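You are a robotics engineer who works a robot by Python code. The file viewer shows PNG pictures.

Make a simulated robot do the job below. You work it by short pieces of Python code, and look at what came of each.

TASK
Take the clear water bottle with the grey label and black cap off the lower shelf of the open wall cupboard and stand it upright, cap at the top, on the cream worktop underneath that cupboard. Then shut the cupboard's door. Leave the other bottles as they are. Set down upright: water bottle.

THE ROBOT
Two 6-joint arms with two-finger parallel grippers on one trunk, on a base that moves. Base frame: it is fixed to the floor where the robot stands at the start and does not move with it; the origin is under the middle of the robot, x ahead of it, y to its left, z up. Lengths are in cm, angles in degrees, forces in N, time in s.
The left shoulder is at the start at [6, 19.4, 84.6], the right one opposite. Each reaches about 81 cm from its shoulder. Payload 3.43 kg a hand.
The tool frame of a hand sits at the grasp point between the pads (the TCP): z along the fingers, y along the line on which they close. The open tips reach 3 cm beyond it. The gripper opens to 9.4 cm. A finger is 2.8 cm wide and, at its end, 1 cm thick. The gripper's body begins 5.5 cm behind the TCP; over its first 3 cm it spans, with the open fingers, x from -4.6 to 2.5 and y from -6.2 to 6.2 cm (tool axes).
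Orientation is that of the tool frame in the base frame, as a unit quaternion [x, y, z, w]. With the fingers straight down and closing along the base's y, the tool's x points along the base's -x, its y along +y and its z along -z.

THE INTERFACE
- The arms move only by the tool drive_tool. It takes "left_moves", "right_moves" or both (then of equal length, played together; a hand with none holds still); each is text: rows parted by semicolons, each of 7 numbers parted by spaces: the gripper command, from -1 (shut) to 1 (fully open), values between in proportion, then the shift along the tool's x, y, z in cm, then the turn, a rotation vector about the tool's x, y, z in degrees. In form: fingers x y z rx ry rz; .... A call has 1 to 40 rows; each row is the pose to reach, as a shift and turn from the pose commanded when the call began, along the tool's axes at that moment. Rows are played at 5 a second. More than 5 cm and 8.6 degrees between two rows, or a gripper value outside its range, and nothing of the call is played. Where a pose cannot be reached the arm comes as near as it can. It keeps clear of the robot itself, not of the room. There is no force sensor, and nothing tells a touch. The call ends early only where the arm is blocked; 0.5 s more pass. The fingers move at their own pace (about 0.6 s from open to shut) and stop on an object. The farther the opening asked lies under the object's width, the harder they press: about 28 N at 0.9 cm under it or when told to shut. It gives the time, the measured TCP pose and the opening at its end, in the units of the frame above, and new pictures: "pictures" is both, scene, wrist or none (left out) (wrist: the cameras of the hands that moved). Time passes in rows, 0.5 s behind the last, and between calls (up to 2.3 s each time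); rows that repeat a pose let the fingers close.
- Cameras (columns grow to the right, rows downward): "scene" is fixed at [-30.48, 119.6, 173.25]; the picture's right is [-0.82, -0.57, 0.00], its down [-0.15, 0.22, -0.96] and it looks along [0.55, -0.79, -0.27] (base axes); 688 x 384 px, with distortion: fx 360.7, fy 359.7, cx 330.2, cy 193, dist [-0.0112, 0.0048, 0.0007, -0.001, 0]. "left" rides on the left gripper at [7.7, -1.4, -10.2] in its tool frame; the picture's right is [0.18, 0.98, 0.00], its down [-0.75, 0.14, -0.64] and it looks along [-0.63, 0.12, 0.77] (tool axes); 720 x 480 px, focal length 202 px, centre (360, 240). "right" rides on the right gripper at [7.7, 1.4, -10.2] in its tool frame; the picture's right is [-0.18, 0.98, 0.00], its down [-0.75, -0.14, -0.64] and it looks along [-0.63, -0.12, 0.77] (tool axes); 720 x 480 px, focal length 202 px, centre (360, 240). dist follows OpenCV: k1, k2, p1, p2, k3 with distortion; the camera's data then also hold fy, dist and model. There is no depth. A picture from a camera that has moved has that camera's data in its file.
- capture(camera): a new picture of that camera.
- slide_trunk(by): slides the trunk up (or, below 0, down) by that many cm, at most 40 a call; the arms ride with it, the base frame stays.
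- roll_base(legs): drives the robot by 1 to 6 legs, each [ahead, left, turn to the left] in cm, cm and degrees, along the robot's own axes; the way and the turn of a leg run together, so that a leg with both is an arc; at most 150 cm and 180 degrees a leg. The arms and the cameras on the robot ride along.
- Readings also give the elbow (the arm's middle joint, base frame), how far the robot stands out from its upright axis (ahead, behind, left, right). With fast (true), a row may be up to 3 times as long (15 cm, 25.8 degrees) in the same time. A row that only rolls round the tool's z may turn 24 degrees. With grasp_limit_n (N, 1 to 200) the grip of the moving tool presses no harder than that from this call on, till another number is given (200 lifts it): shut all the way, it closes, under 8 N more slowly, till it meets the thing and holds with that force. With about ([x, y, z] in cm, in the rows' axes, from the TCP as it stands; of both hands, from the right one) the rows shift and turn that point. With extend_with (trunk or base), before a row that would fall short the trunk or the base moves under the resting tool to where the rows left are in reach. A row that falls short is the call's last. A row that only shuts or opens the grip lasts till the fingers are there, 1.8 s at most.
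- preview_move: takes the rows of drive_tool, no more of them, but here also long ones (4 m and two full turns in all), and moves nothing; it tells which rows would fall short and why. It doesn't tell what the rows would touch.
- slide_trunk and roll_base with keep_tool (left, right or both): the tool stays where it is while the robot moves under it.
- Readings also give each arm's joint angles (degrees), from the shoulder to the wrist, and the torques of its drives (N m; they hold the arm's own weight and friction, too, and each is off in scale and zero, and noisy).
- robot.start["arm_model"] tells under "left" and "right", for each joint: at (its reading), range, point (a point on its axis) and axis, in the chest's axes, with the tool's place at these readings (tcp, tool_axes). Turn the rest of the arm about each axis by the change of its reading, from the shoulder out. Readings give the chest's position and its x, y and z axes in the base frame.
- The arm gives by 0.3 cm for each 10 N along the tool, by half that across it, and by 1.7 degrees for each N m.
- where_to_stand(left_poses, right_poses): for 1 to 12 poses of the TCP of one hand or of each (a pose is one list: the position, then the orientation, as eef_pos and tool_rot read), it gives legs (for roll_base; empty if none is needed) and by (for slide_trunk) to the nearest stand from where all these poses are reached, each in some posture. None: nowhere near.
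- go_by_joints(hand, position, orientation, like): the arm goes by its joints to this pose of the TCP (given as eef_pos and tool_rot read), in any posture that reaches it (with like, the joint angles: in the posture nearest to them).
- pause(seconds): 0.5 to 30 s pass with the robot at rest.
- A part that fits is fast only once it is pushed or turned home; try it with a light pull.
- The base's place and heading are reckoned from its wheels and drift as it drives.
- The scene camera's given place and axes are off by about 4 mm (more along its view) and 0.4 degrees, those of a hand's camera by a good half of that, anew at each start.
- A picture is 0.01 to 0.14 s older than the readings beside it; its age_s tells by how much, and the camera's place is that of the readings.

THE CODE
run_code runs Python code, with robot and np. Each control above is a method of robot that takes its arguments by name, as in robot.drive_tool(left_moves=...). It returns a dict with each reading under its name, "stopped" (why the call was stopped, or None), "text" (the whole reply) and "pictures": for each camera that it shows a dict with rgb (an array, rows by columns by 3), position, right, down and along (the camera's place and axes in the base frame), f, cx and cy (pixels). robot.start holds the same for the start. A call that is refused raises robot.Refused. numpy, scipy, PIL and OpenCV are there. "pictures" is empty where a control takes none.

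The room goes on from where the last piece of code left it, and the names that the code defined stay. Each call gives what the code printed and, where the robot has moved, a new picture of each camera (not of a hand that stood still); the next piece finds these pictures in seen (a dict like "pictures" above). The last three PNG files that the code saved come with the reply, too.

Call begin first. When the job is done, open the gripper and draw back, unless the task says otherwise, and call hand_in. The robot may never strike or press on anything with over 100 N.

Request:
begin()

```text
The code runs in /workdir/runs/start0.
time_s: 0.0
left_eef_pos: [41.04, 41.96, 99.98]
left_tool_rot: [0.001, 1.0, 0.0, 0.0]
left_opening: 9.41
left_joint angles: [14.0, 12.0, 0.0, 62.3, -19.7, 100.0, -18.5]
left_joint torques: [-3.55, -10.15, -0.63, -6.31, -0.03, 0.17, 0.02]
left_elbow: [15.76, 32.01, 112.51]
right_eef_pos: [41.86, -1.63, 100.12]
right_tool_rot: [0.0, 1.0, 0.0, 0.0]
right_opening: 9.38
right_joint angles: [-38.9, 27.4, 0.0, 67.7, -15.6, 97.5, 38.6]
right_joint torques: [-3.43, -9.88, -0.76, -4.62, -0.05, -0.01, 0.01]
right_elbow: [19.96, -18.04, 113.72]
trunk travel left (down, up): [-27.5, 31.5]
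robot x, y, heading: [-0.07, 0.07, 0.4]
stands out: [46.9, 30.4, 48.1, 35.6]
chest position: [-0.03, -0.04, 84.65]
chest axes: [[1.0, 0.0, 0.0], [0.0, 1.0, 0.0], [0.0, 0.0, 1.0]]
at 0 s; pictures: scene, right, left
```

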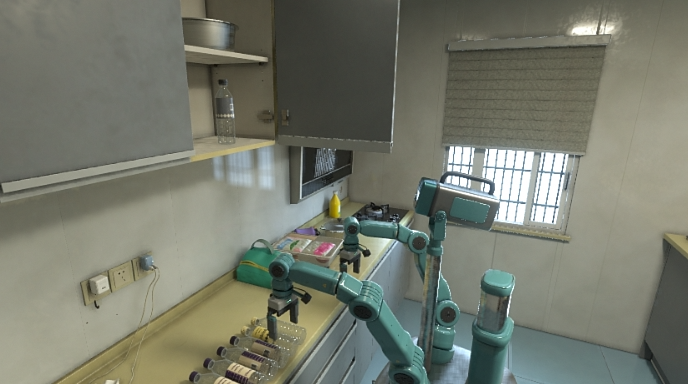

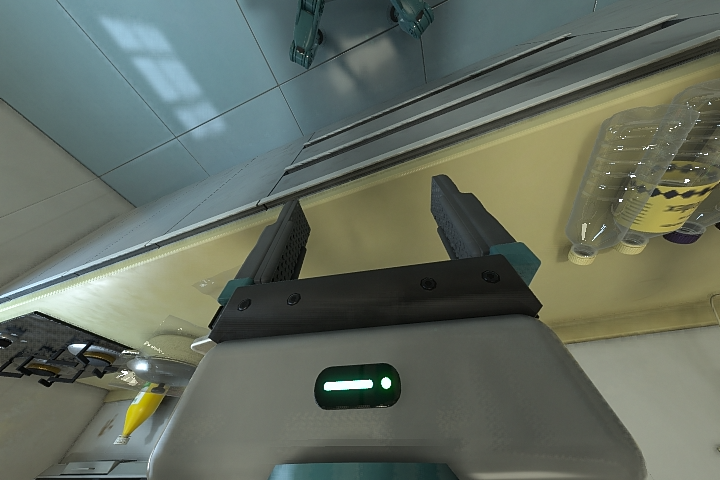

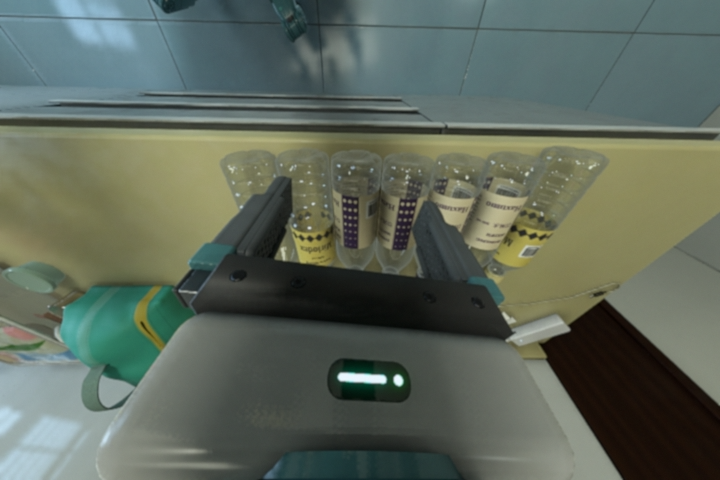

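```python
import numpy as np, cv2, json
from PIL import Image
s=robot.start
print(s.keys())
for k,v in s.items():
    if k not in('pictures','text'): print(k,v)
for k,p in s['pictures'].items():
    print(k,{a:b for a,b in p.items() if a!='rgb'})
im=Image.fromarray(s['pictures']['scene']['rgb'])
im.resize((688*2,384*2),Image.LANCZOS).save('scene2.png')
im.crop((150,0,420,200)).resize((1350,1000),Image.LANCZOS).save('crop.png')
```

```text
dict_keys(['stopped', 'text', 'time_s', 'left_eef_pos', 'left_tool_rot', 'left_opening', 'left_joint angles', 'left_joint torques', 'left_elbow', 'right_eef_pos', 'right_tool_rot', 'right_opening', 'right_joint angles', 'right_joint torques', 'right_elbow', 'trunk travel left (down, up)', 'robot x, y, heading', 'stands out', 'chest position', 'chest axes', 'pictures', 'arm_model'])
stopped None
time_s 0.0
left_eef_pos [41.04, 41.96, 99.98]
left_tool_rot [0.001, 1.0, 0.0, 0.0]
left_opening 9.41
left_joint angles [14.0, 12.0, 0.0, 62.3, -19.7, 100.0, -18.5]
left_joint torques [-3.55, -10.15, -0.63, -6.31, -0.03, 0.17, 0.02]
left_elbow [15.76, 32.01, 112.51]
right_eef_pos [41.86, -1.63, 100.12]
right_tool_rot [0.0, 1.0, 0.0, 0.0]
right_opening 9.38
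right_joint angles [-38.9, 27.4, 0.0, 67.7, -15.6, 97.5, 38.6]
right_joint torques [-3.43, -9.88, -0.76, -4.62, -0.05, -0.01, 0.01]
right_elbow [19.96, -18.04, 113.72]
trunk travel left (down, up) [-27.5, 31.5]
robot x, y, heading [-0.07, 0.07, 0.4]
stands out [46.9, 30.4, 48.1, 35.6]
chest position [-0.03, -0.04, 84.65]
chest axes [[1.0, 0.0, 0.0], [0.0, 1.0, 0.0], [0.0, 0.0, 1.0]]
arm_model {'left': {'at': [14.05, 11.97, 0.0, 62.33, -19.74, 100.02, -18.5], 'range': [[-129.0, 129.0], [-84.0, 118.0], [0.0, 0.0], [2.0, 147.0], [-164.0, 164.0], [-115.0, 115.0], [-172.0, 172.0]], 'point': [[6.0, 14.08, -14.68], [6.0, 19.44, 0.0], [7.92, 23.1, 8.62], [15.73, 32.16, 27.76], [23.22, 35.91, 32.57], [41.09, 41.89, 35.91], [41.09, 41.89, 28.91]], 'axis': [[0.0, 0.3429, 0.9394], [-0.2427, 0.9113, -0.3326], [0.0, 0.0, 0.0], [-0.2427, 0.9113, -0.3326], [-0.9339, -0.3123, -0.1742], [-0.3171, 0.9484, -0.0001], [-0.0002, 0.0001, 1.0]], 'slides': [False, False, False, False, False, False, False], 'tcp': [41.09, 41.89, 15.41], 'tool_axes': [[-1.0, 0.0002, -0.0002], [0.0002, 1.0, -0.0001], [0.0002, -0.0001, -1.0]]}, 'right': {'at': [-38.92, 27.4, 0.0, 67.73, -15.6, 97.5, 38.59], 'range': [[-129.0, 129.0], [-84.0, 118.0], [0.0, 0.0], [2.0, 147.0], [-164.0, 164.0], [-115.0, 115.0], [-172.0, 172.0]], 'point': [[6.0, -14.08, -14.68], [6.0, -19.44, 0.0], [9.42, -19.75, 8.92], [19.83, -18.1, 28.89], [27.05, -13.54, 33.4], [41.88, -1.71, 35.9], [41.88, -1.71, 28.9]], 'axis': [[0.0, 0.3429, -0.9394], [-0.6282, 0.7309, 0.2668], [0.0, 0.0, 0.0], [-0.6282, 0.7309, 0.2668], [0.7749, 0.6184, 0.1305], [-0.6238, 0.7816, 0.0001], [-0.0001, 0.0, -1.0]], 'slides': [False, False, False, False, False, False, False], 'tcp': [41.87, -1.71, 15.4], 'tool_axes': [[-1.0, -0.0001, 0.0001], [-0.0001, 1.0, 0.0], [-0.0001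, 0.0, -1.0]]}}
scene {'position': array([-30.48, 119.6 , 173.25]), 'right': array([-0.8226, -0.5686,  0.    ]), 'down': array([-0.1537,  0.2224, -0.9628]), 'along': array([ 0.5474, -0.792 , -0.2703]), 'f': 360.7, 'cx': 330.2, 'cy': 193.0, 'fy': 359.7, 'dist': array([-0.0112,  0.0048,  0.0007, -0.001 ,  0.    ]), 'model': 'radial', 'age_s': 0.108}
right {'position': array([ 34.33,  -0.26, 110.3 ]), 'right': array([ 0.1851,  0.9827, -0.0016]), 'down': array([ 0.7541, -0.141 ,  0.6415]), 'along': array([ 0.6301, -0.1199, -0.7672]), 'f': 202.5, 'cx': 360.0, 'cy': 240.0, 'age_s': 0.132}
left {'position': array([ 33.29,  40.3 , 110.27]), 'right': array([-0.1814,  0.9834,  0.    ]), 'down': array([0.7541, 0.1392, 0.6418]), 'along': array([ 0.6312,  0.1165, -0.7669]), 'f': 202.5, 'cx': 360.0, 'cy': 240.0, 'age_s': 0.117}
at 0 s; pictures: scene2.png, crop.png
```

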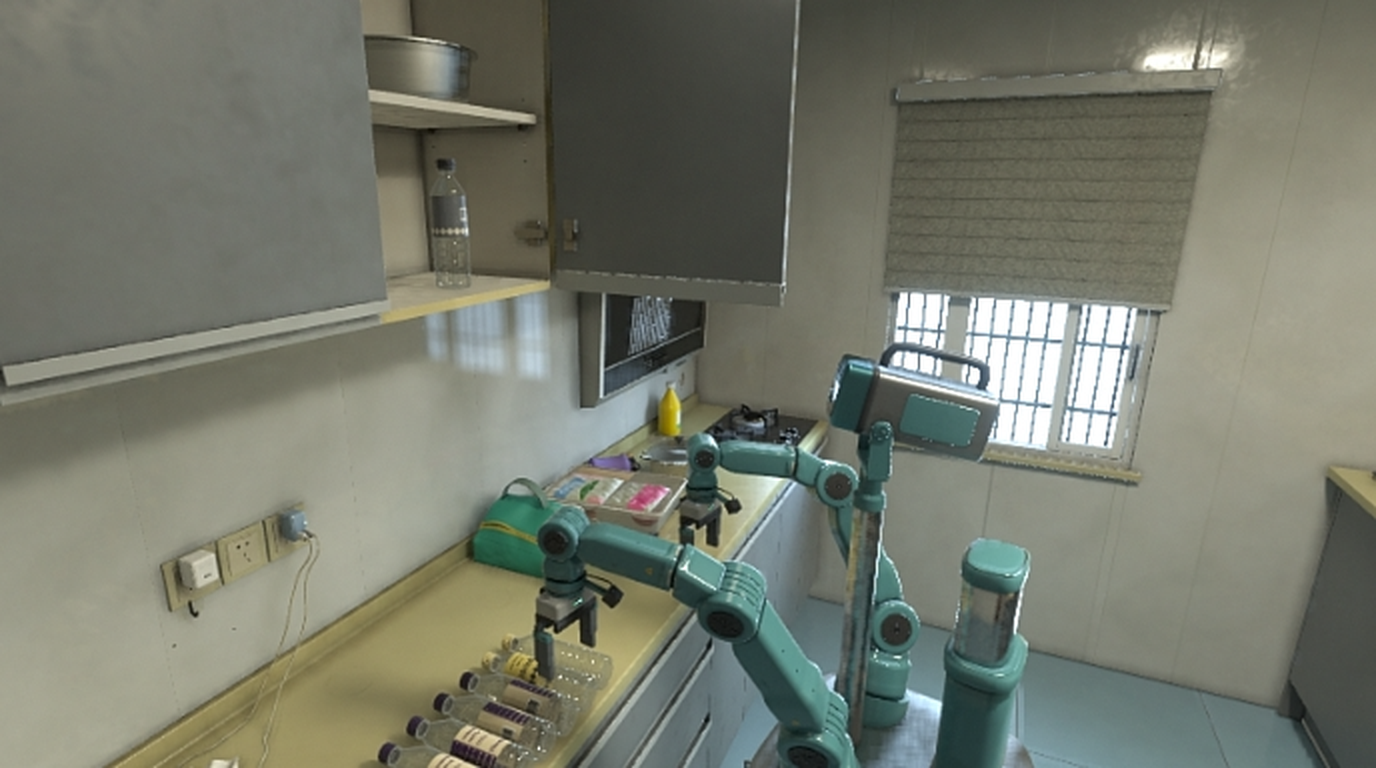

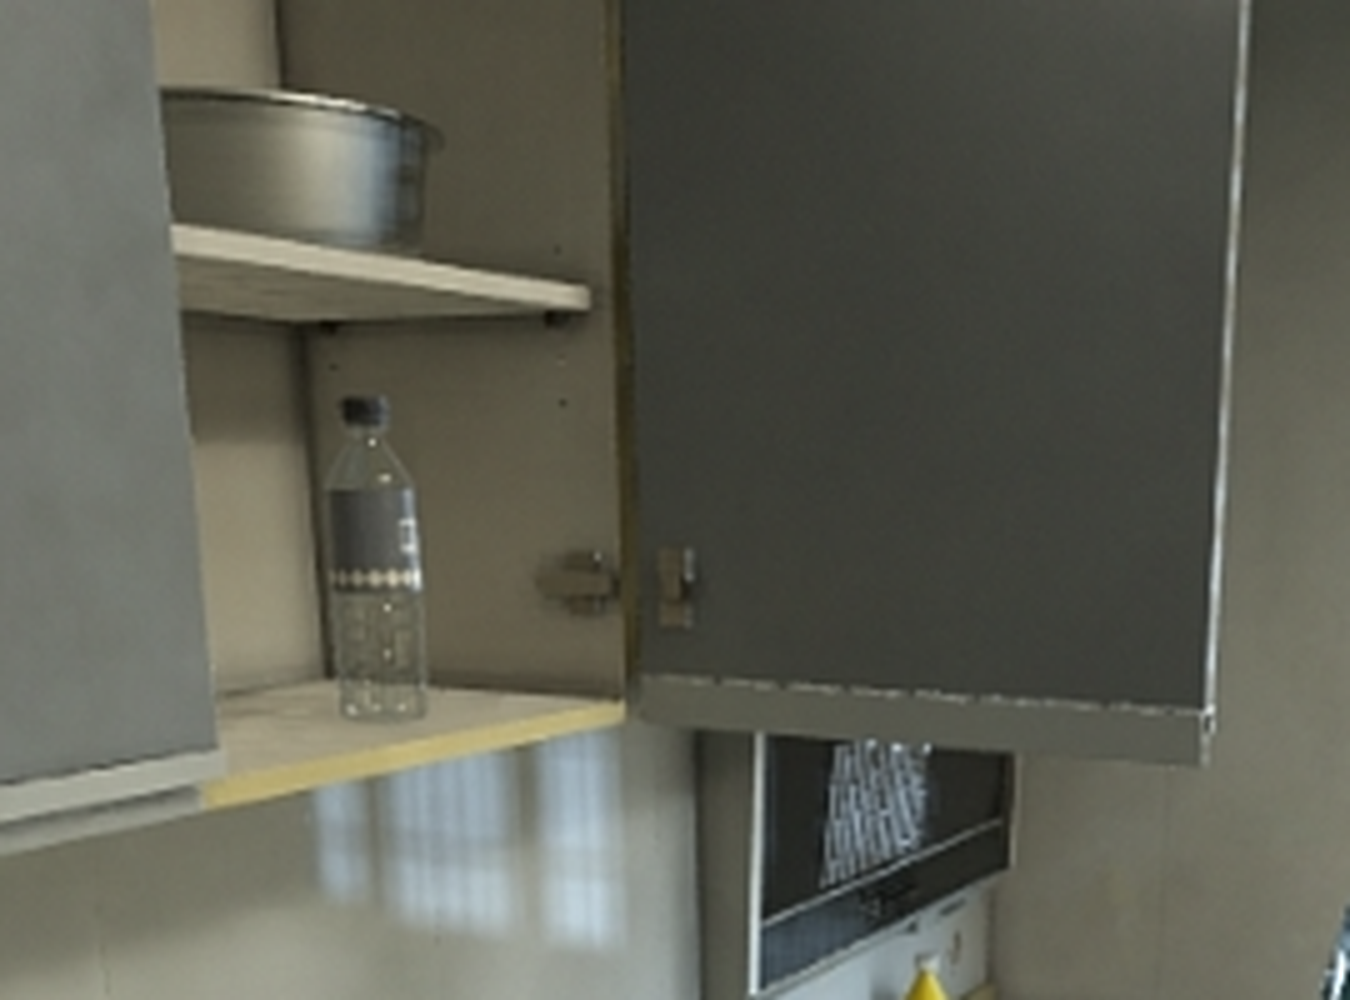

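```python
from scipy.spatial.transform import Rotation as Rot
np.set_printoptions(precision=2,suppress=True)
def ray(p,u,v):
    fx=p['f'];fy=p.get('fy',fx)
    if 'dist' in p:
        K=np.array([[fx,0,p['cx']],[0,fy,p['cy']],[0,0,1.]])
        x,y=cv2.undistortPoints(np.array([[[u,v]]],float),K,np.array(p['dist'],float))[0,0]
    else: x,y=(u-p['cx'])/fx,(v-p['cy'])/fy
    d=x*np.array(p['right'])+y*np.array(p['down'])+np.array(p['along'])
    return np.array(p['position'],float),d/np.linalg.norm(d)
def proj(p,P):
    q=np.array(P,float)-p['position']
    c=np.array([q@p['right'],q@p['down'],q@p['along']])
    fx=p['f'];fy=p.get('fy',fx)
    if 'dist' in p:
        K=np.array([[fx,0,p['cx']],[0,fy,p['cy']],[0,0,1.]])
        return cv2.projectPoints(c[None],np.zeros(3),np.zeros(3),K,np.array(p['dist'],float))[0][0,0]
    return np.array([p['cx']+fx*c[0]/c[2],p['cy']+fy*c[1]/c[2]])
def tri(obs):
    A=np.zeros((3,3));b=np.zeros(3);rs=[]
    for p,u,v in obs:
        o,d=ray(p,u,v);M=np.eye(3)-np.outer(d,d);A+=M;b+=M@o;rs.append((o,M))
    P=np.linalg.solve(A,b)
    return P,np.array([np.linalg.norm(M@(P-o)) for o,M in rs])
def hit(p,u,v,ax,val):
    o,d=ray(p,u,v);return o+d*(val-o[ax])/d[ax]
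def crop(p,box,k,name):
    im=Image.fromarray(p['rgb']).crop(box);im.resize((int(im.width*k),int(im.height*k)),Image.LANCZOS).save(name)
P0=s['pictures'];S0,L0,R0=P0['scene'],P0['left'],P0['right']
# cap of the first clear bottle
print('cap1',tri([(S0,255,320),(R0,582,256)]))
print('cap2',tri([(S0,245,330),(R0,631,244)]))
print('cap3',tri([(S0,234,340.5),(R0,684,235)]))
for z in (80,85,88,90):
    print(z,'L edge',hit(L0,100,128,2,z),hit(L0,700,137,2,z),'R edge',hit(R0,260,210,2,z),hit(R0,700,52,2,z),'S edge',hit(S0,290,380,2,z),hit(S0,380,258,2,z))
    print('   back',hit(S0,60,382,2,z),hit(S0,237,278,2,z))
for x in (45,50,55,60):
    print(x,'shelf front',hit(S0,191,158,0,x),hit(S0,274,141,0,x),'upper',hit(S0,268,58,0,x),hit(S0,186,46,0,x))
```

```text
cap1 (array([65.96, 33.32, 84.77]), array([0.07, 0.07]))
cap2 (array([64.45, 40.  , 84.73]), array([0.03, 0.03]))
cap3 (array([63.34, 46.54, 84.87]), array([0.24, 0.24]))
80 L edge [45.35  7.3  80.  ] [31.71 87.28 80.  ] R edge [ 49.35 -20.81  80.  ] [39.67 36.6  80.  ] S edge [37.08 45.53 80.  ] [ 54.71 -54.66  80.  ]
   back [99.56 89.89 80.  ] [105.06   8.61  80.  ]
85 L edge [43.36 12.75 85.  ] [31.97 79.52 85.  ] R edge [ 46.87 -17.42  85.  ] [38.79 30.52 85.  ] S edge [33.46 49.5  85.  ] [ 50.14 -45.32  85.  ]
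   back [92.58 91.48 85.  ] [97.79 14.57 85.  ]
88 L edge [42.16 16.02 88.  ] [32.13 74.86 88.  ] R edge [ 45.38 -15.39  88.  ] [38.26 26.87 88.  ] S edge [31.28 51.88 88.  ] [ 47.4  -39.71  88.  ]
   back [88.4  92.44 88.  ] [93.43 18.14 88.  ]
90 L edge [41.37 18.2  90.  ] [32.23 71.76 90.  ] R edge [ 44.39 -14.03  90.  ] [37.91 24.43 90.  ] S edge [29.83 53.47 90.  ] [ 45.57 -35.97  90.  ]
   back [85.61 93.07 90.  ] [90.53 20.52 90.  ]
45 shelf front [ 45.    68.64 158.12] [ 45.    40.04 159.08] upper [ 45.    41.06 182.53] [ 45.    66.97 183.25]
50 shelf front [ 50.    65.27 157.12] [ 50.    34.77 158.14] upper [ 50.    35.86 183.15] [ 50.    63.48 183.91]
55 shelf front [ 55.    61.89 156.11] [ 55.    29.49 157.2 ] upper [ 55.    30.65 183.76] [ 55.    60.   184.58]
60 shelf front [ 60.    58.52 155.11] [ 60.    24.22 156.26] upper [ 60.    25.45 184.38] [ 60.    56.51 185.24]
at 0 s; pictures: none, as the robot has not moved
```

```python
from scipy.optimize import least_squares
AM=s['arm_model']
def fk(hand,q,full=False):
    m=AM[hand];T=np.eye(4);pts=[]
    for i in range(7):
        p=np.array(m['point'][i]);a=np.array(m['axis'][i])
        pts.append(T[:3,:3]@p+T[:3,3])
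        if np.linalg.norm(a)<.5: continue
        R=Rot.from_rotvec(a/np.linalg.norm(a)*np.radians(q[i]-m['at'][i])).as_matrix()
        M=np.eye(4);M[:3,:3]=R;M[:3,3]=p-R@p;T=T@M
    tcp=T[:3,:3]@np.array(m['tcp'])+T[:3,3]
    Rm=T[:3,:3]@np.array(m['tool_axes']).T
    return (tcp,Rm,np.array(pts)) if full else (tcp,Rm)
IDX=[0,1,3,4,5,6]
def ik(hand,pos,Rm,q0):
    rg=np.array(AM[hand]['range'])[IDX]
    def f(x):
        q=np.zeros(7);q[IDX]=x;p,R=fk(hand,q)
        return np.r_[p-pos,Rot.from_matrix(R@Rm.T).as_rotvec()*30]
    x0=np.clip(np.array(q0,float)[IDX],rg[:,0]+.01,rg[:,1]-.01)
    r=least_squares(f,x0,bounds=(rg[:,0],rg[:,1]),max_nfev=60)
    q=np.zeros(7);q[IDX]=r.x;return q,np.linalg.norm(r.fun)
print(fk('left',s['left_joint angles'],True))
for nm,(u,v) in dict(front=(416,195),back=(499,212),top=(468,173),post=(499,272),neck=(437,250)).items():
    print(nm,[hit(S0,u,v,1,y) for y in(-8,0,8)])
for z in (150,151,152,153):
    print(z,'door free',hit(S0,391,152,2,z),'hinge',hit(S0,277,144,2,z),'left door',hit(S0,193,155,2,z),hit(S0,3,192,2,z),'shelf',hit(S0,274,143,2,z+2),hit(S0,191,161,2,z+2),'bottle',hit(S0,226.5,143,2,z+3.5))
print('base',hit(R0,301,66,2,3),hit(L0,295,36,2,3),hit(R0,418,32,2,3),tri([(R0,418,32),(L0,295,36)]),tri([(R0,301,66),(L0,168,10)]))
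crop(R0,(250,0,490,120),5,'a.png');crop(L0,(120,0,360,120),5,'b.png');crop(S0,(330,160,600,384),4,'c.png')
```

```text
(array([41.13, 41.85, 15.41]), array([[-1.,  0.,  0.],
       [ 0.,  1., -0.],
       [-0., -0., -1.]]), array([[  6.  ,  14.08, -14.68],
       [  6.  ,  19.44,   0.  ],
       [  7.93,  23.1 ,   8.62],
       [ 15.75,  32.15,  27.76],
       [ 23.24,  35.9 ,  32.57],
       [ 41.11,  41.86,  35.91],
       [ 41.12,  41.86,  28.91]]))
front [array([ 17.82,  -8.  , 135.28]), array([ 14.8 ,   0.  , 137.66]), array([ 11.77,   8.  , 140.04])]
back [array([-11.85,  -8.  , 134.12]), array([-13.02,   0.  , 136.57]), array([-14.18,   8.  , 139.03])]
top [array([ -0.42,  -8.  , 146.22]), array([ -2.3 ,   0.  , 147.92]), array([ -4.19,   8.  , 149.61])]
post [array([-14.42,  -8.  , 112.33]), array([-15.43,   0.  , 116.15]), array([-16.44,   8.  , 119.97])]
neck [array([  7.99,  -8.  , 114.92]), array([  5.57,   0.  , 118.58]), array([  3.16,   8.  , 122.23])]
150 door free [ 31.28 -12.77 150.  ] hinge [ 84.82  -3.85 150.  ] left door [ 90.58  36.87 150.  ] [ 82.4   95.63 150.  ] shelf [ 78.11   5.19 152.  ] [ 70.76  51.37 152.  ] bottle [ 86.22  24.05 153.5 ]
151 door free [ 28.62  -7.08 151.  ] hinge [ 79.86   1.46 151.  ] left door [ 85.38  40.43 151.  ] [ 77.55  96.67 151.  ] shelf [ 73.    10.57 153.  ] [ 65.99  54.58 153.  ] bottle [ 80.31  28.89 154.5 ]
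152 door free [ 25.96  -1.38 152.  ] hinge [ 74.9    6.77 152.  ] left door [ 80.17  43.99 152.  ] [ 72.69  97.7  152.  ] shelf [ 67.89  15.96 154.  ] [ 61.23  57.79 154.  ] bottle [ 74.4   33.73 155.5 ]
153 door free [ 23.31   4.31 153.  ] hinge [ 69.94  12.08 153.  ] left door [ 74.96  47.54 153.  ] [ 67.84  98.73 153.  ] shelf [ 62.78  21.34 155.  ] [ 56.46  61.   155.  ] bottle [ 68.49  38.56 156.5 ]
base [ 28.48 -23.47   3.  ] [27.96 14.54  3.  ] [27.45 22.79  3.  ] (array([28.74, 18.89, 21.14]), array([0.12, 0.12])) (array([ 29.61, -20.4 ,  17.1 ]), array([0.36, 0.36]))
at 0 s; pictures: a.png, b.png, c.png
```

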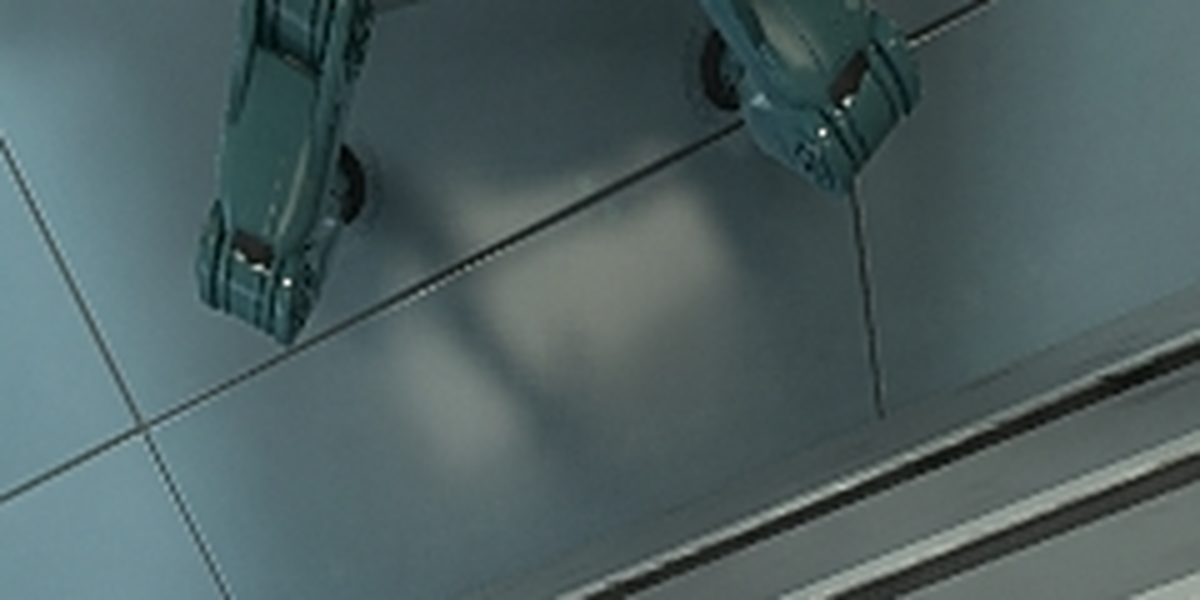

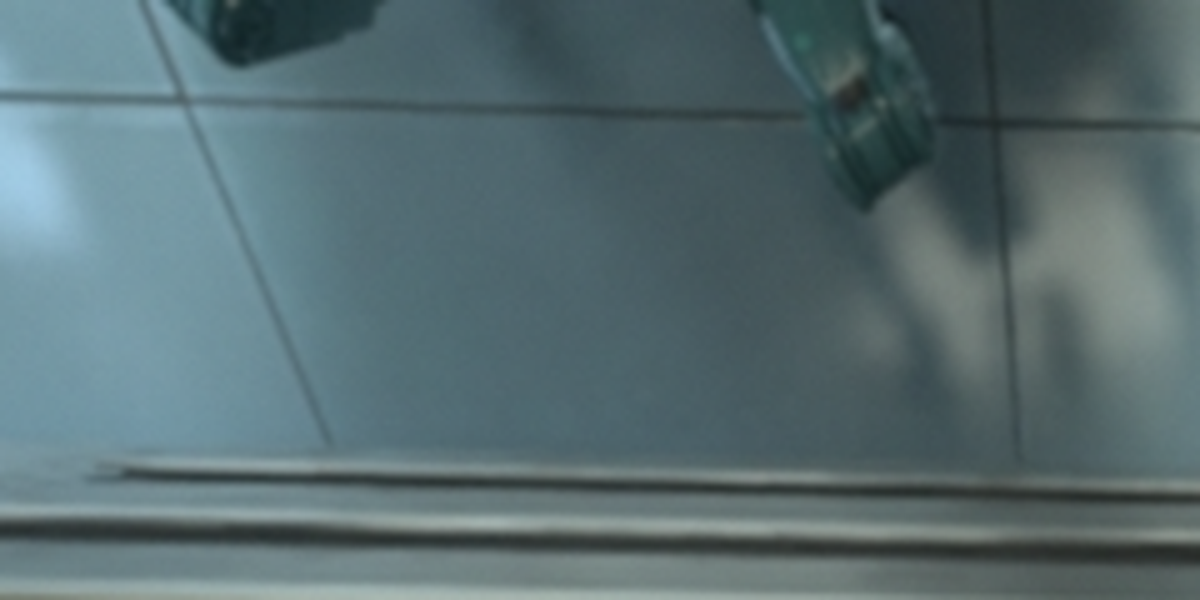

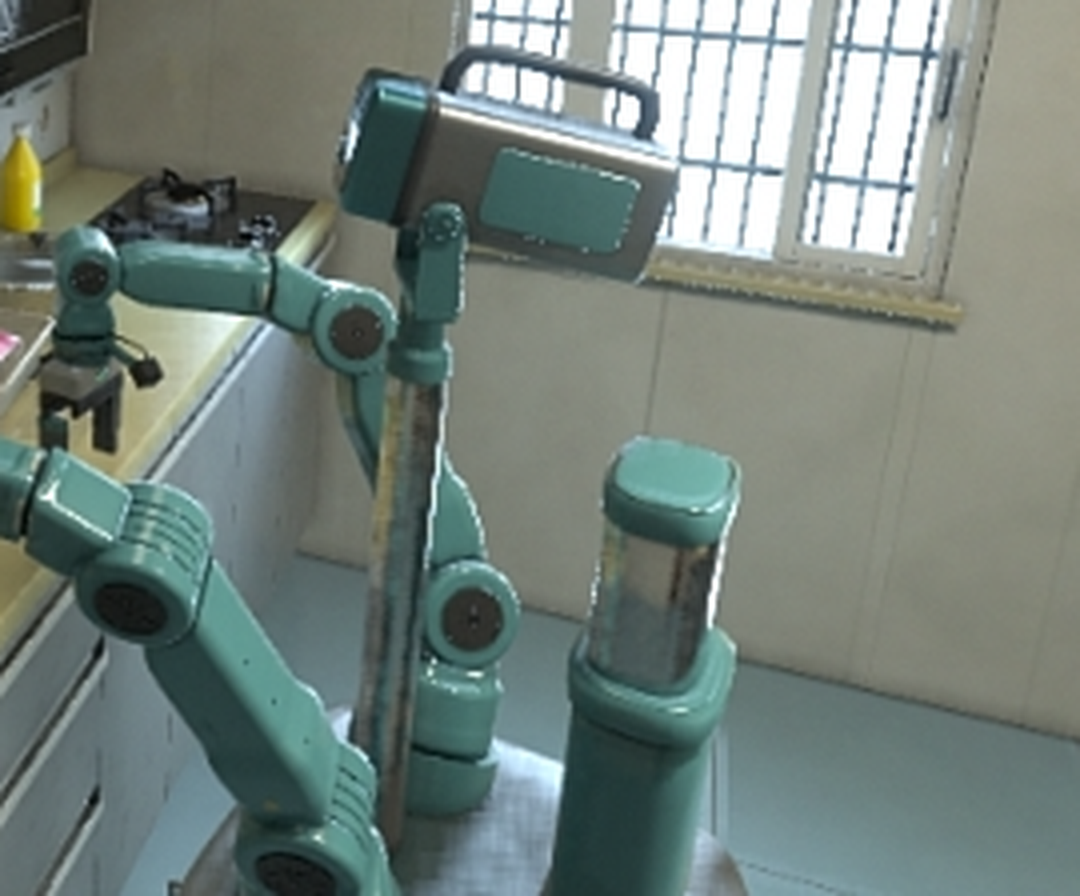

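```python
from scipy.spatial.transform import Slerp
st=dict(s)
def upd(r,show=True):
    for k,v in r.items():
        if k not in('pictures','text'): st[k]=v
    if show:
        print('stopped:',r.get('stopped'),'| t',st['time_s'],'base',st['robot x, y, heading'],'chest',st['chest position'])
        for h in('left','right'):
            print(' ',h,st[h+'_eef_pos'],st[h+'_tool_rot'],'open',st[h+'_opening'],'q',st[h+'_joint angles'],'elb',st[h+'_elbow'],'tq',st[h+'_joint torques'])
    return r
def pose(h): return np.array(st[h+'_eef_pos'],float),Rot.from_quat(st[h+'_tool_rot'])
grip={'left':1.0,'right':1.0}
def ori(yaw,pitch,roll=0):
    # pitch 0: level, camera below; -90: straight down
    base=Rot.from_matrix(np.array([[0,0,-1],[0,1,0],[1,0,0]]).T)
    return Rot.from_euler('z',yaw,degrees=True)*Rot.from_euler('y',-pitch,degrees=True)*base*Rot.from_euler('z',roll,degrees=True)
def interp(h,wps,step=3.0,astep=6.0):
    p,R=pose(h);out=[]
    for P,Q in wps:
        P=np.array(P,float);Q=R if Q is None else Q
        n=int(max(1,np.ceil(np.linalg.norm(P-p)/step),np.ceil(np.degrees((R.inv()*Q).magnitude())/astep)))
        sl=Slerp([0,1],Rot.concatenate([R,Q]))
        for i in range(1,n+1): out.append((p+(P-p)*i/n,sl(i/n)))
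        p,R=P,Q
    return out
def rows(h,path,g=None):
    p0,R0_=pose(h);g=grip[h] if g is None else g
    return '; '.join('%.3f '%g+' '.join('%.3f'%x for x in np.r_[R0_.inv().apply(P-p0),(R0_.inv()*Q).as_rotvec(degrees=True)]) for P,Q in path)
def prev(h,wps,step=3.0,astep=6.0):
    path=interp(h,wps,step,astep)
    r=robot.preview_move(**{h+'_moves':rows(h,path[:40])});print(len(path),r['text'])
def move(h,wps,step=3.0,astep=6.0,pictures='none',show=True,**kw):
    path=interp(h,wps,step,astep)
    while path:
        ch,path=path[:40],path[40:]
        r=robot.drive_tool(**{h+'_moves':rows(h,ch)},pictures=pictures if not path else 'none',**kw)
        upd(r,show and (not path or r['stopped']))
        if r['stopped']: print(r['text']);break
    return r
print(ori(0,-90).as_quat())
prev('left',[((48,42,138),ori(0,0))])
prev('right',[((50,-5,122),ori(15,0))])
```

```text
[0. 1. 0. 0.]
16 left hand would fall short: row 13, 14, 15, 16 (row 13: the arm is stretched; short by 1.4 cm and 3.0 degrees; the last pose is in reach with the trunk moved by 10.0 cm; with extend_with the robot looks for a place from which the rows are in reach)
16 every row is in reach
at 0 s; pictures: scene
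```

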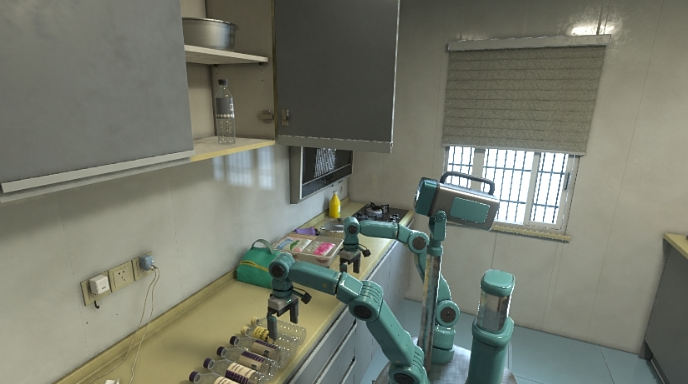

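```python
r=move('left',[((48,40,131),ori(0,0))])
r=move('right',[((50,-5,122),ori(15,0))])
```

```text
stopped: None | t 3.9 base [-0.07, 0.07, 0.4] chest [-0.04, -0.04, 84.65]
  left [48.11, 40.02, 131.22] [0.0, 0.708, 0.0, 0.706] open 9.41 q [8.7, -5.1, 0.0, 60.7, 15.0, 35.4, -32.4] elb [6.81, 30.28, 114.82] tq [-2.6, -5.94, -0.63, -6.41, 0.23, -0.77, 0.05]
  right [41.85, -1.64, 100.13] [0.0, 1.0, 0.0, 0.0] open 9.38 q [-38.9, 27.4, 0.0, 67.7, -15.6, 97.5, 38.6] elb [19.96, -18.04, 113.72] tq [-3.38, -9.82, -0.75, -4.58, -0.04, -0.02, 0.02]
stopped: None | t 7.5 base [-0.07, 0.07, 0.4] chest [-0.03, -0.04, 84.65]
  left [48.14, 40.02, 131.19] [-0.002, 0.708, 0.001, 0.706] open 9.41 q [8.7, -5.1, 0.0, 60.7, 15.0, 35.4, -32.4] elb [6.81, 30.28, 114.82] tq [-2.35, -6.25, -0.59, -6.48, 0.31, -0.87, 0.0]
  right [49.91, -5.08, 121.81] [-0.092, 0.702, 0.092, 0.7] open 9.38 q [-41.3, 0.7, 0.0, 96.1, -91.9, 27.1, 75.4] elb [9.06, -28.09, 115.33] tq [-2.65, -5.28, -0.74, -5.91, -0.55, -0.24, 0.01]
at 8 s; pictures: scene, right, left
```

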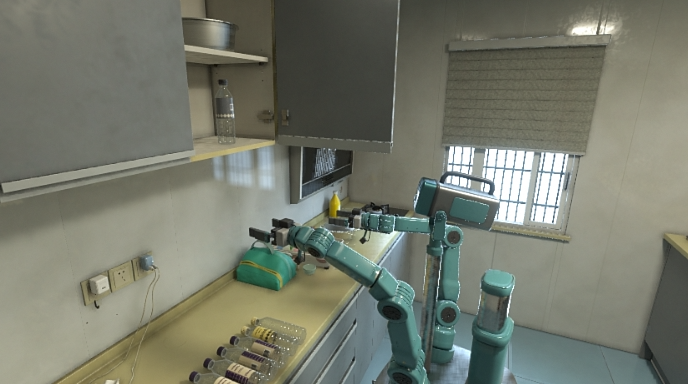

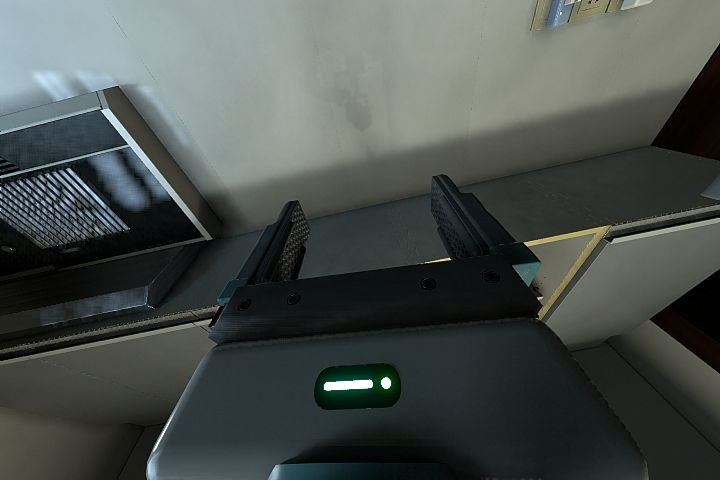

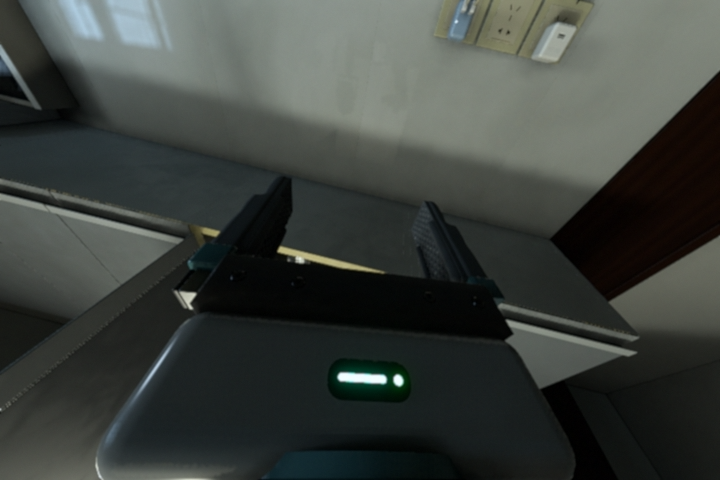

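```python
V1=dict(seen)
r=move('left',[((42,40,143),ori(0,35))])
r=move('right',[((46,-5,133),ori(15,35))])
```

```text
stopped: None | t 9.2 base [-0.07, 0.07, 0.4] chest [-0.02, -0.04, 84.65]
  left [41.85, 39.82, 142.61] [0.001, 0.461, -0.002, 0.887] open 9.41 q [9.8, -10.1, 0.0, 66.4, 93.3, 19.6, -104.3] elb [3.79, 30.27, 114.66] tq [-1.67, -4.39, -0.68, -6.32, 0.35, 0.49, -0.02]
  right [49.91, -5.09, 121.86] [-0.091, 0.702, 0.092, 0.701] open 9.38 q [-41.4, 0.6, 0.0, 96.0, -91.7, 27.2, 75.2] elb [9.06, -28.09, 115.33] tq [-2.12, -4.78, -0.76, -5.7, -0.56, -0.35, -0.02]
stopped: None | t 10.8 base [-0.07, 0.07, 0.4] chest [-0.04, -0.05, 84.65]
  left [41.83, 39.78, 142.63] [0.001, 0.461, -0.002, 0.887] open 9.41 q [9.8, -10.0, 0.0, 66.3, 93.4, 19.7, -104.4] elb [3.79, 30.27, 114.66] tq [-1.97, -4.81, -0.7, -6.47, 0.23, 0.4, 0.03]
  right [46.11, -4.87, 132.94] [-0.06, 0.456, 0.117, 0.88] open 9.38 q [-42.9, 1.4, 0.0, 97.7, -157.5, 40.1, 132.8] elb [9.03, -27.45, 115.06] tq [-1.84, -4.28, -0.75, -5.3, -0.6, 0.77, 0.04]
at 11 s; pictures: scene, right, left
```

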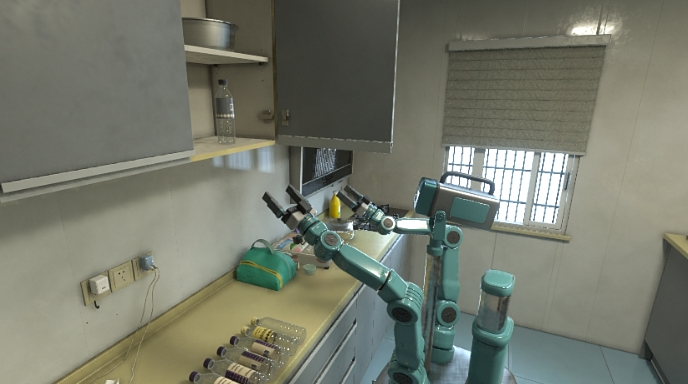

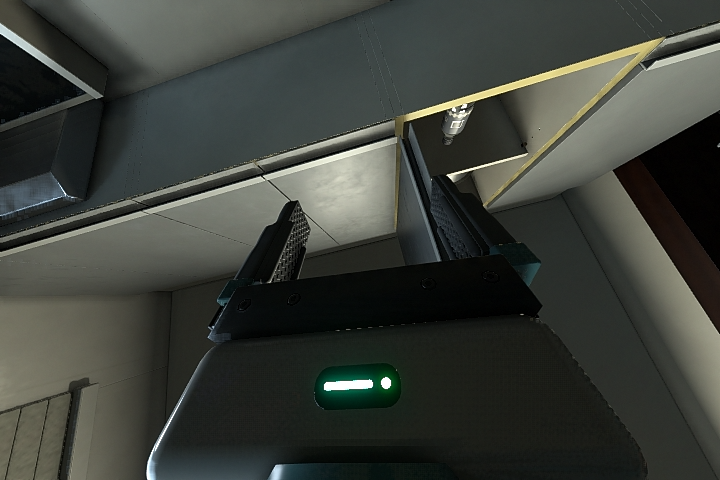

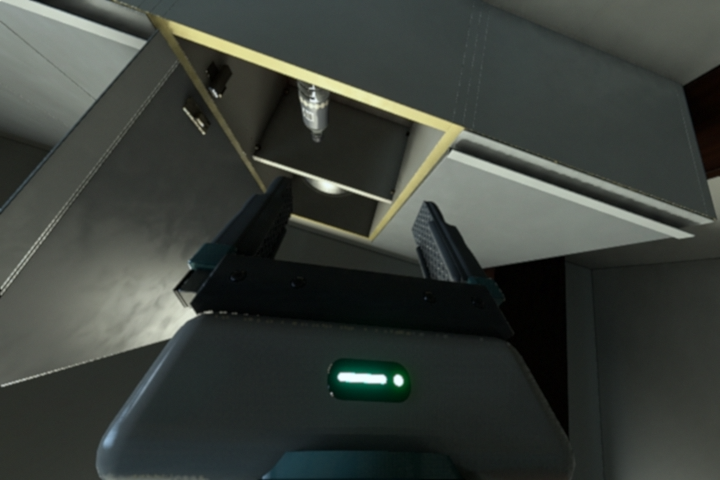

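```python
V2=dict(seen)
crop(V2['left'],(130,0,490,250),4,'a.png');crop(V2['right'],(380,20,680,240),4,'b.png');crop(V2['scene'],(180,40,300,170),8,'c.png')
```

```text
at 11 s; pictures: a.png, b.png, c.png
```

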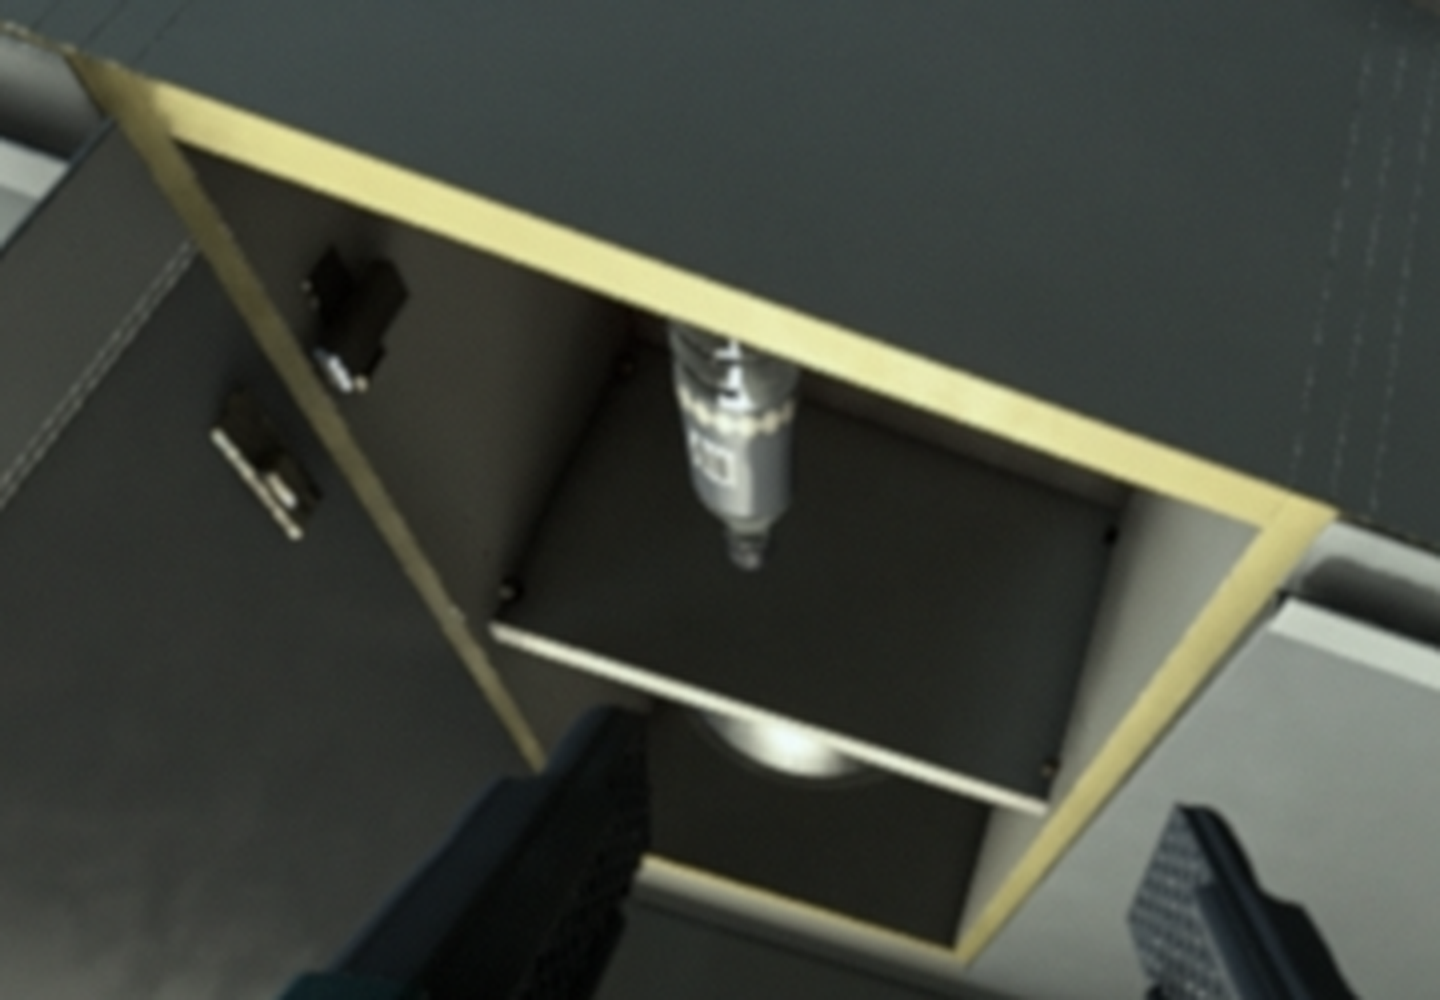

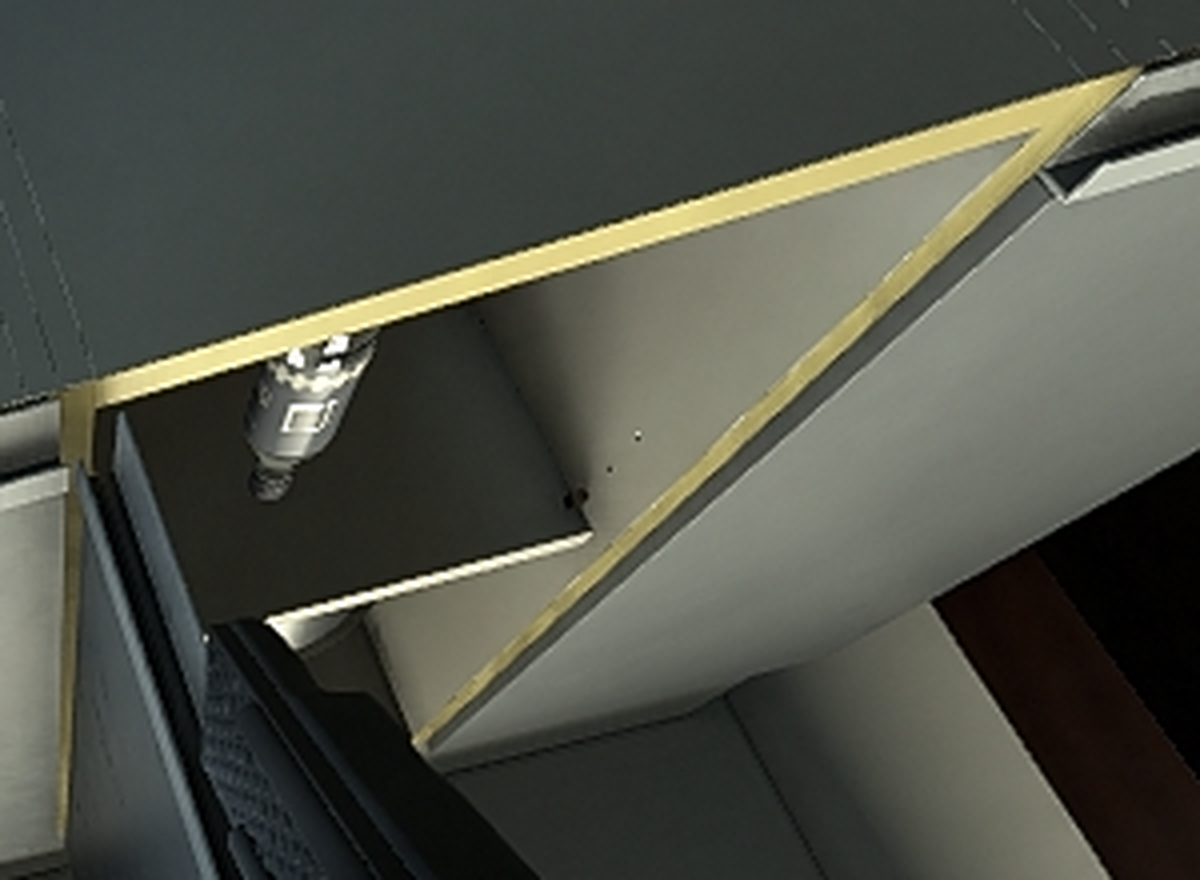

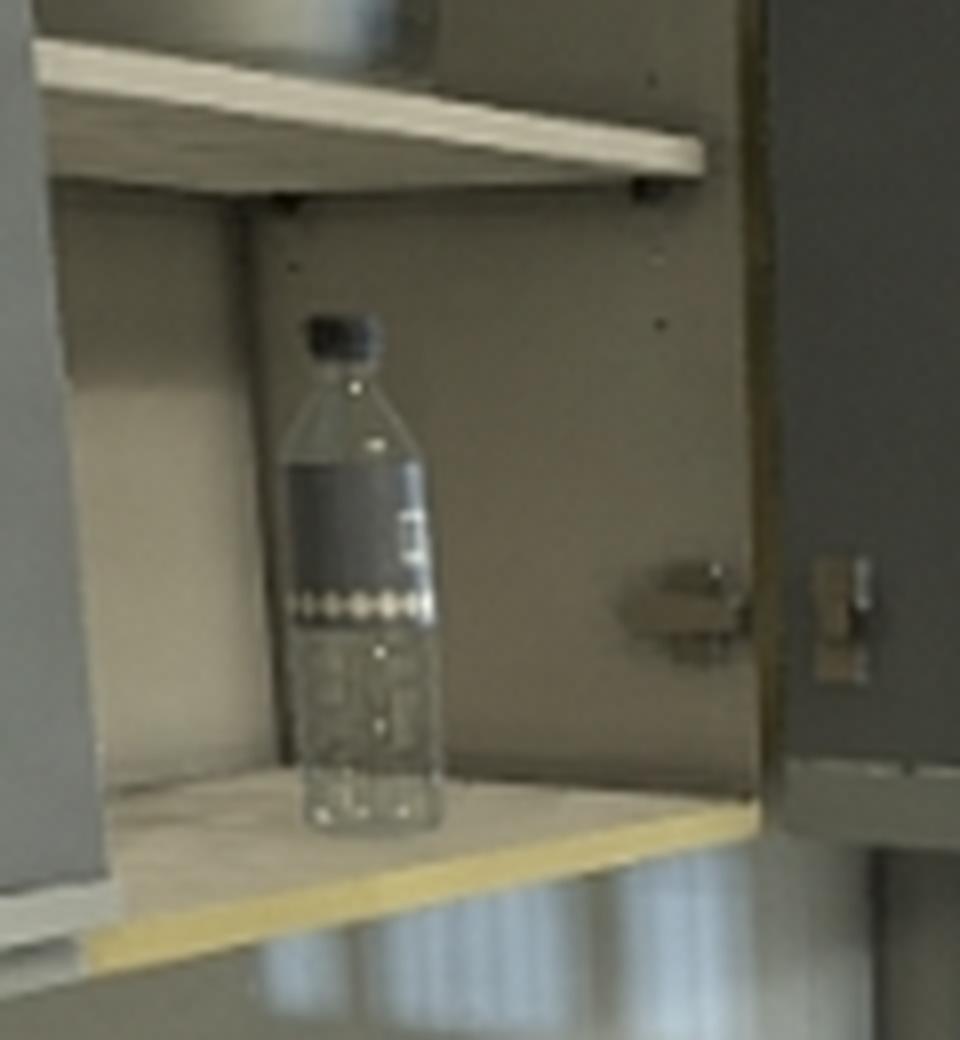

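```python
L,R,S=V2['left'],V2['right'],V2['scene']
l=lambda x,y:(L,130+x/4-.5,y/4-.5)
rr=lambda x,y:(R,380+x/4-.5,20+y/4-.5)
sc=lambda x,y:(S,180+x/8-.5,40+y/8-.5)
pts={}
for nm,obs in dict(
 cap=[l(747,548),rr(270,483),sc(343,338)],
 inR=[l(172,137),rr(96,408),sc(755,803)],
 inL=[l(1260,528),rr(1040,130)],
 outL=[l(1338,513),rr(1143,68),sc(85,978)],
 outR=[l(65,52),rr(60,390)],
 shL=[l(1047,806),rr(592,537)],
 shR=[l(492,628),sc(703,158)],
 topL=[l(962,965),rr(420,748)],
 ).items():
    P,e=tri(obs);pts[nm]=P;print(nm,P,e)
d=pts['inL']-pts['inR'];print('angle',np.degrees(np.arctan2(-d[0],d[1])),np.linalg.norm(d))
d=pts['outL']-pts['outR'];print('angle',np.degrees(np.arctan2(-d[0],d[1])),np.linalg.norm(d))
crop(S,(260,100,420,170),8,'c.png');crop(L,(0,0,200,400),3,'a.png')
```

```text
cap [ 77.94  29.54 177.27] [0.61 0.3  0.88]
inR [ 71.56  11.07 154.91] [0.56 0.32 0.82]
inL [ 64.14  52.55 154.67] [0.03 0.03]
outL [ 64.38  55.52 153.39] [0.47 0.27 0.47]
outR [ 71.38   8.8  153.18] [0.23 0.23]
shL [ 66.09  52.89 184.5 ] [0.2 0.2]
shR [ 73.6   11.15 185.64] [0.36 0.36]
topL [ 63.54  54.4  222.73] [0.18 0.18]
angle 10.151186120841787 42.14067758228463
angle 8.515686599835407 47.23889369943889
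at 11 s; pictures: c.png, a.png
```

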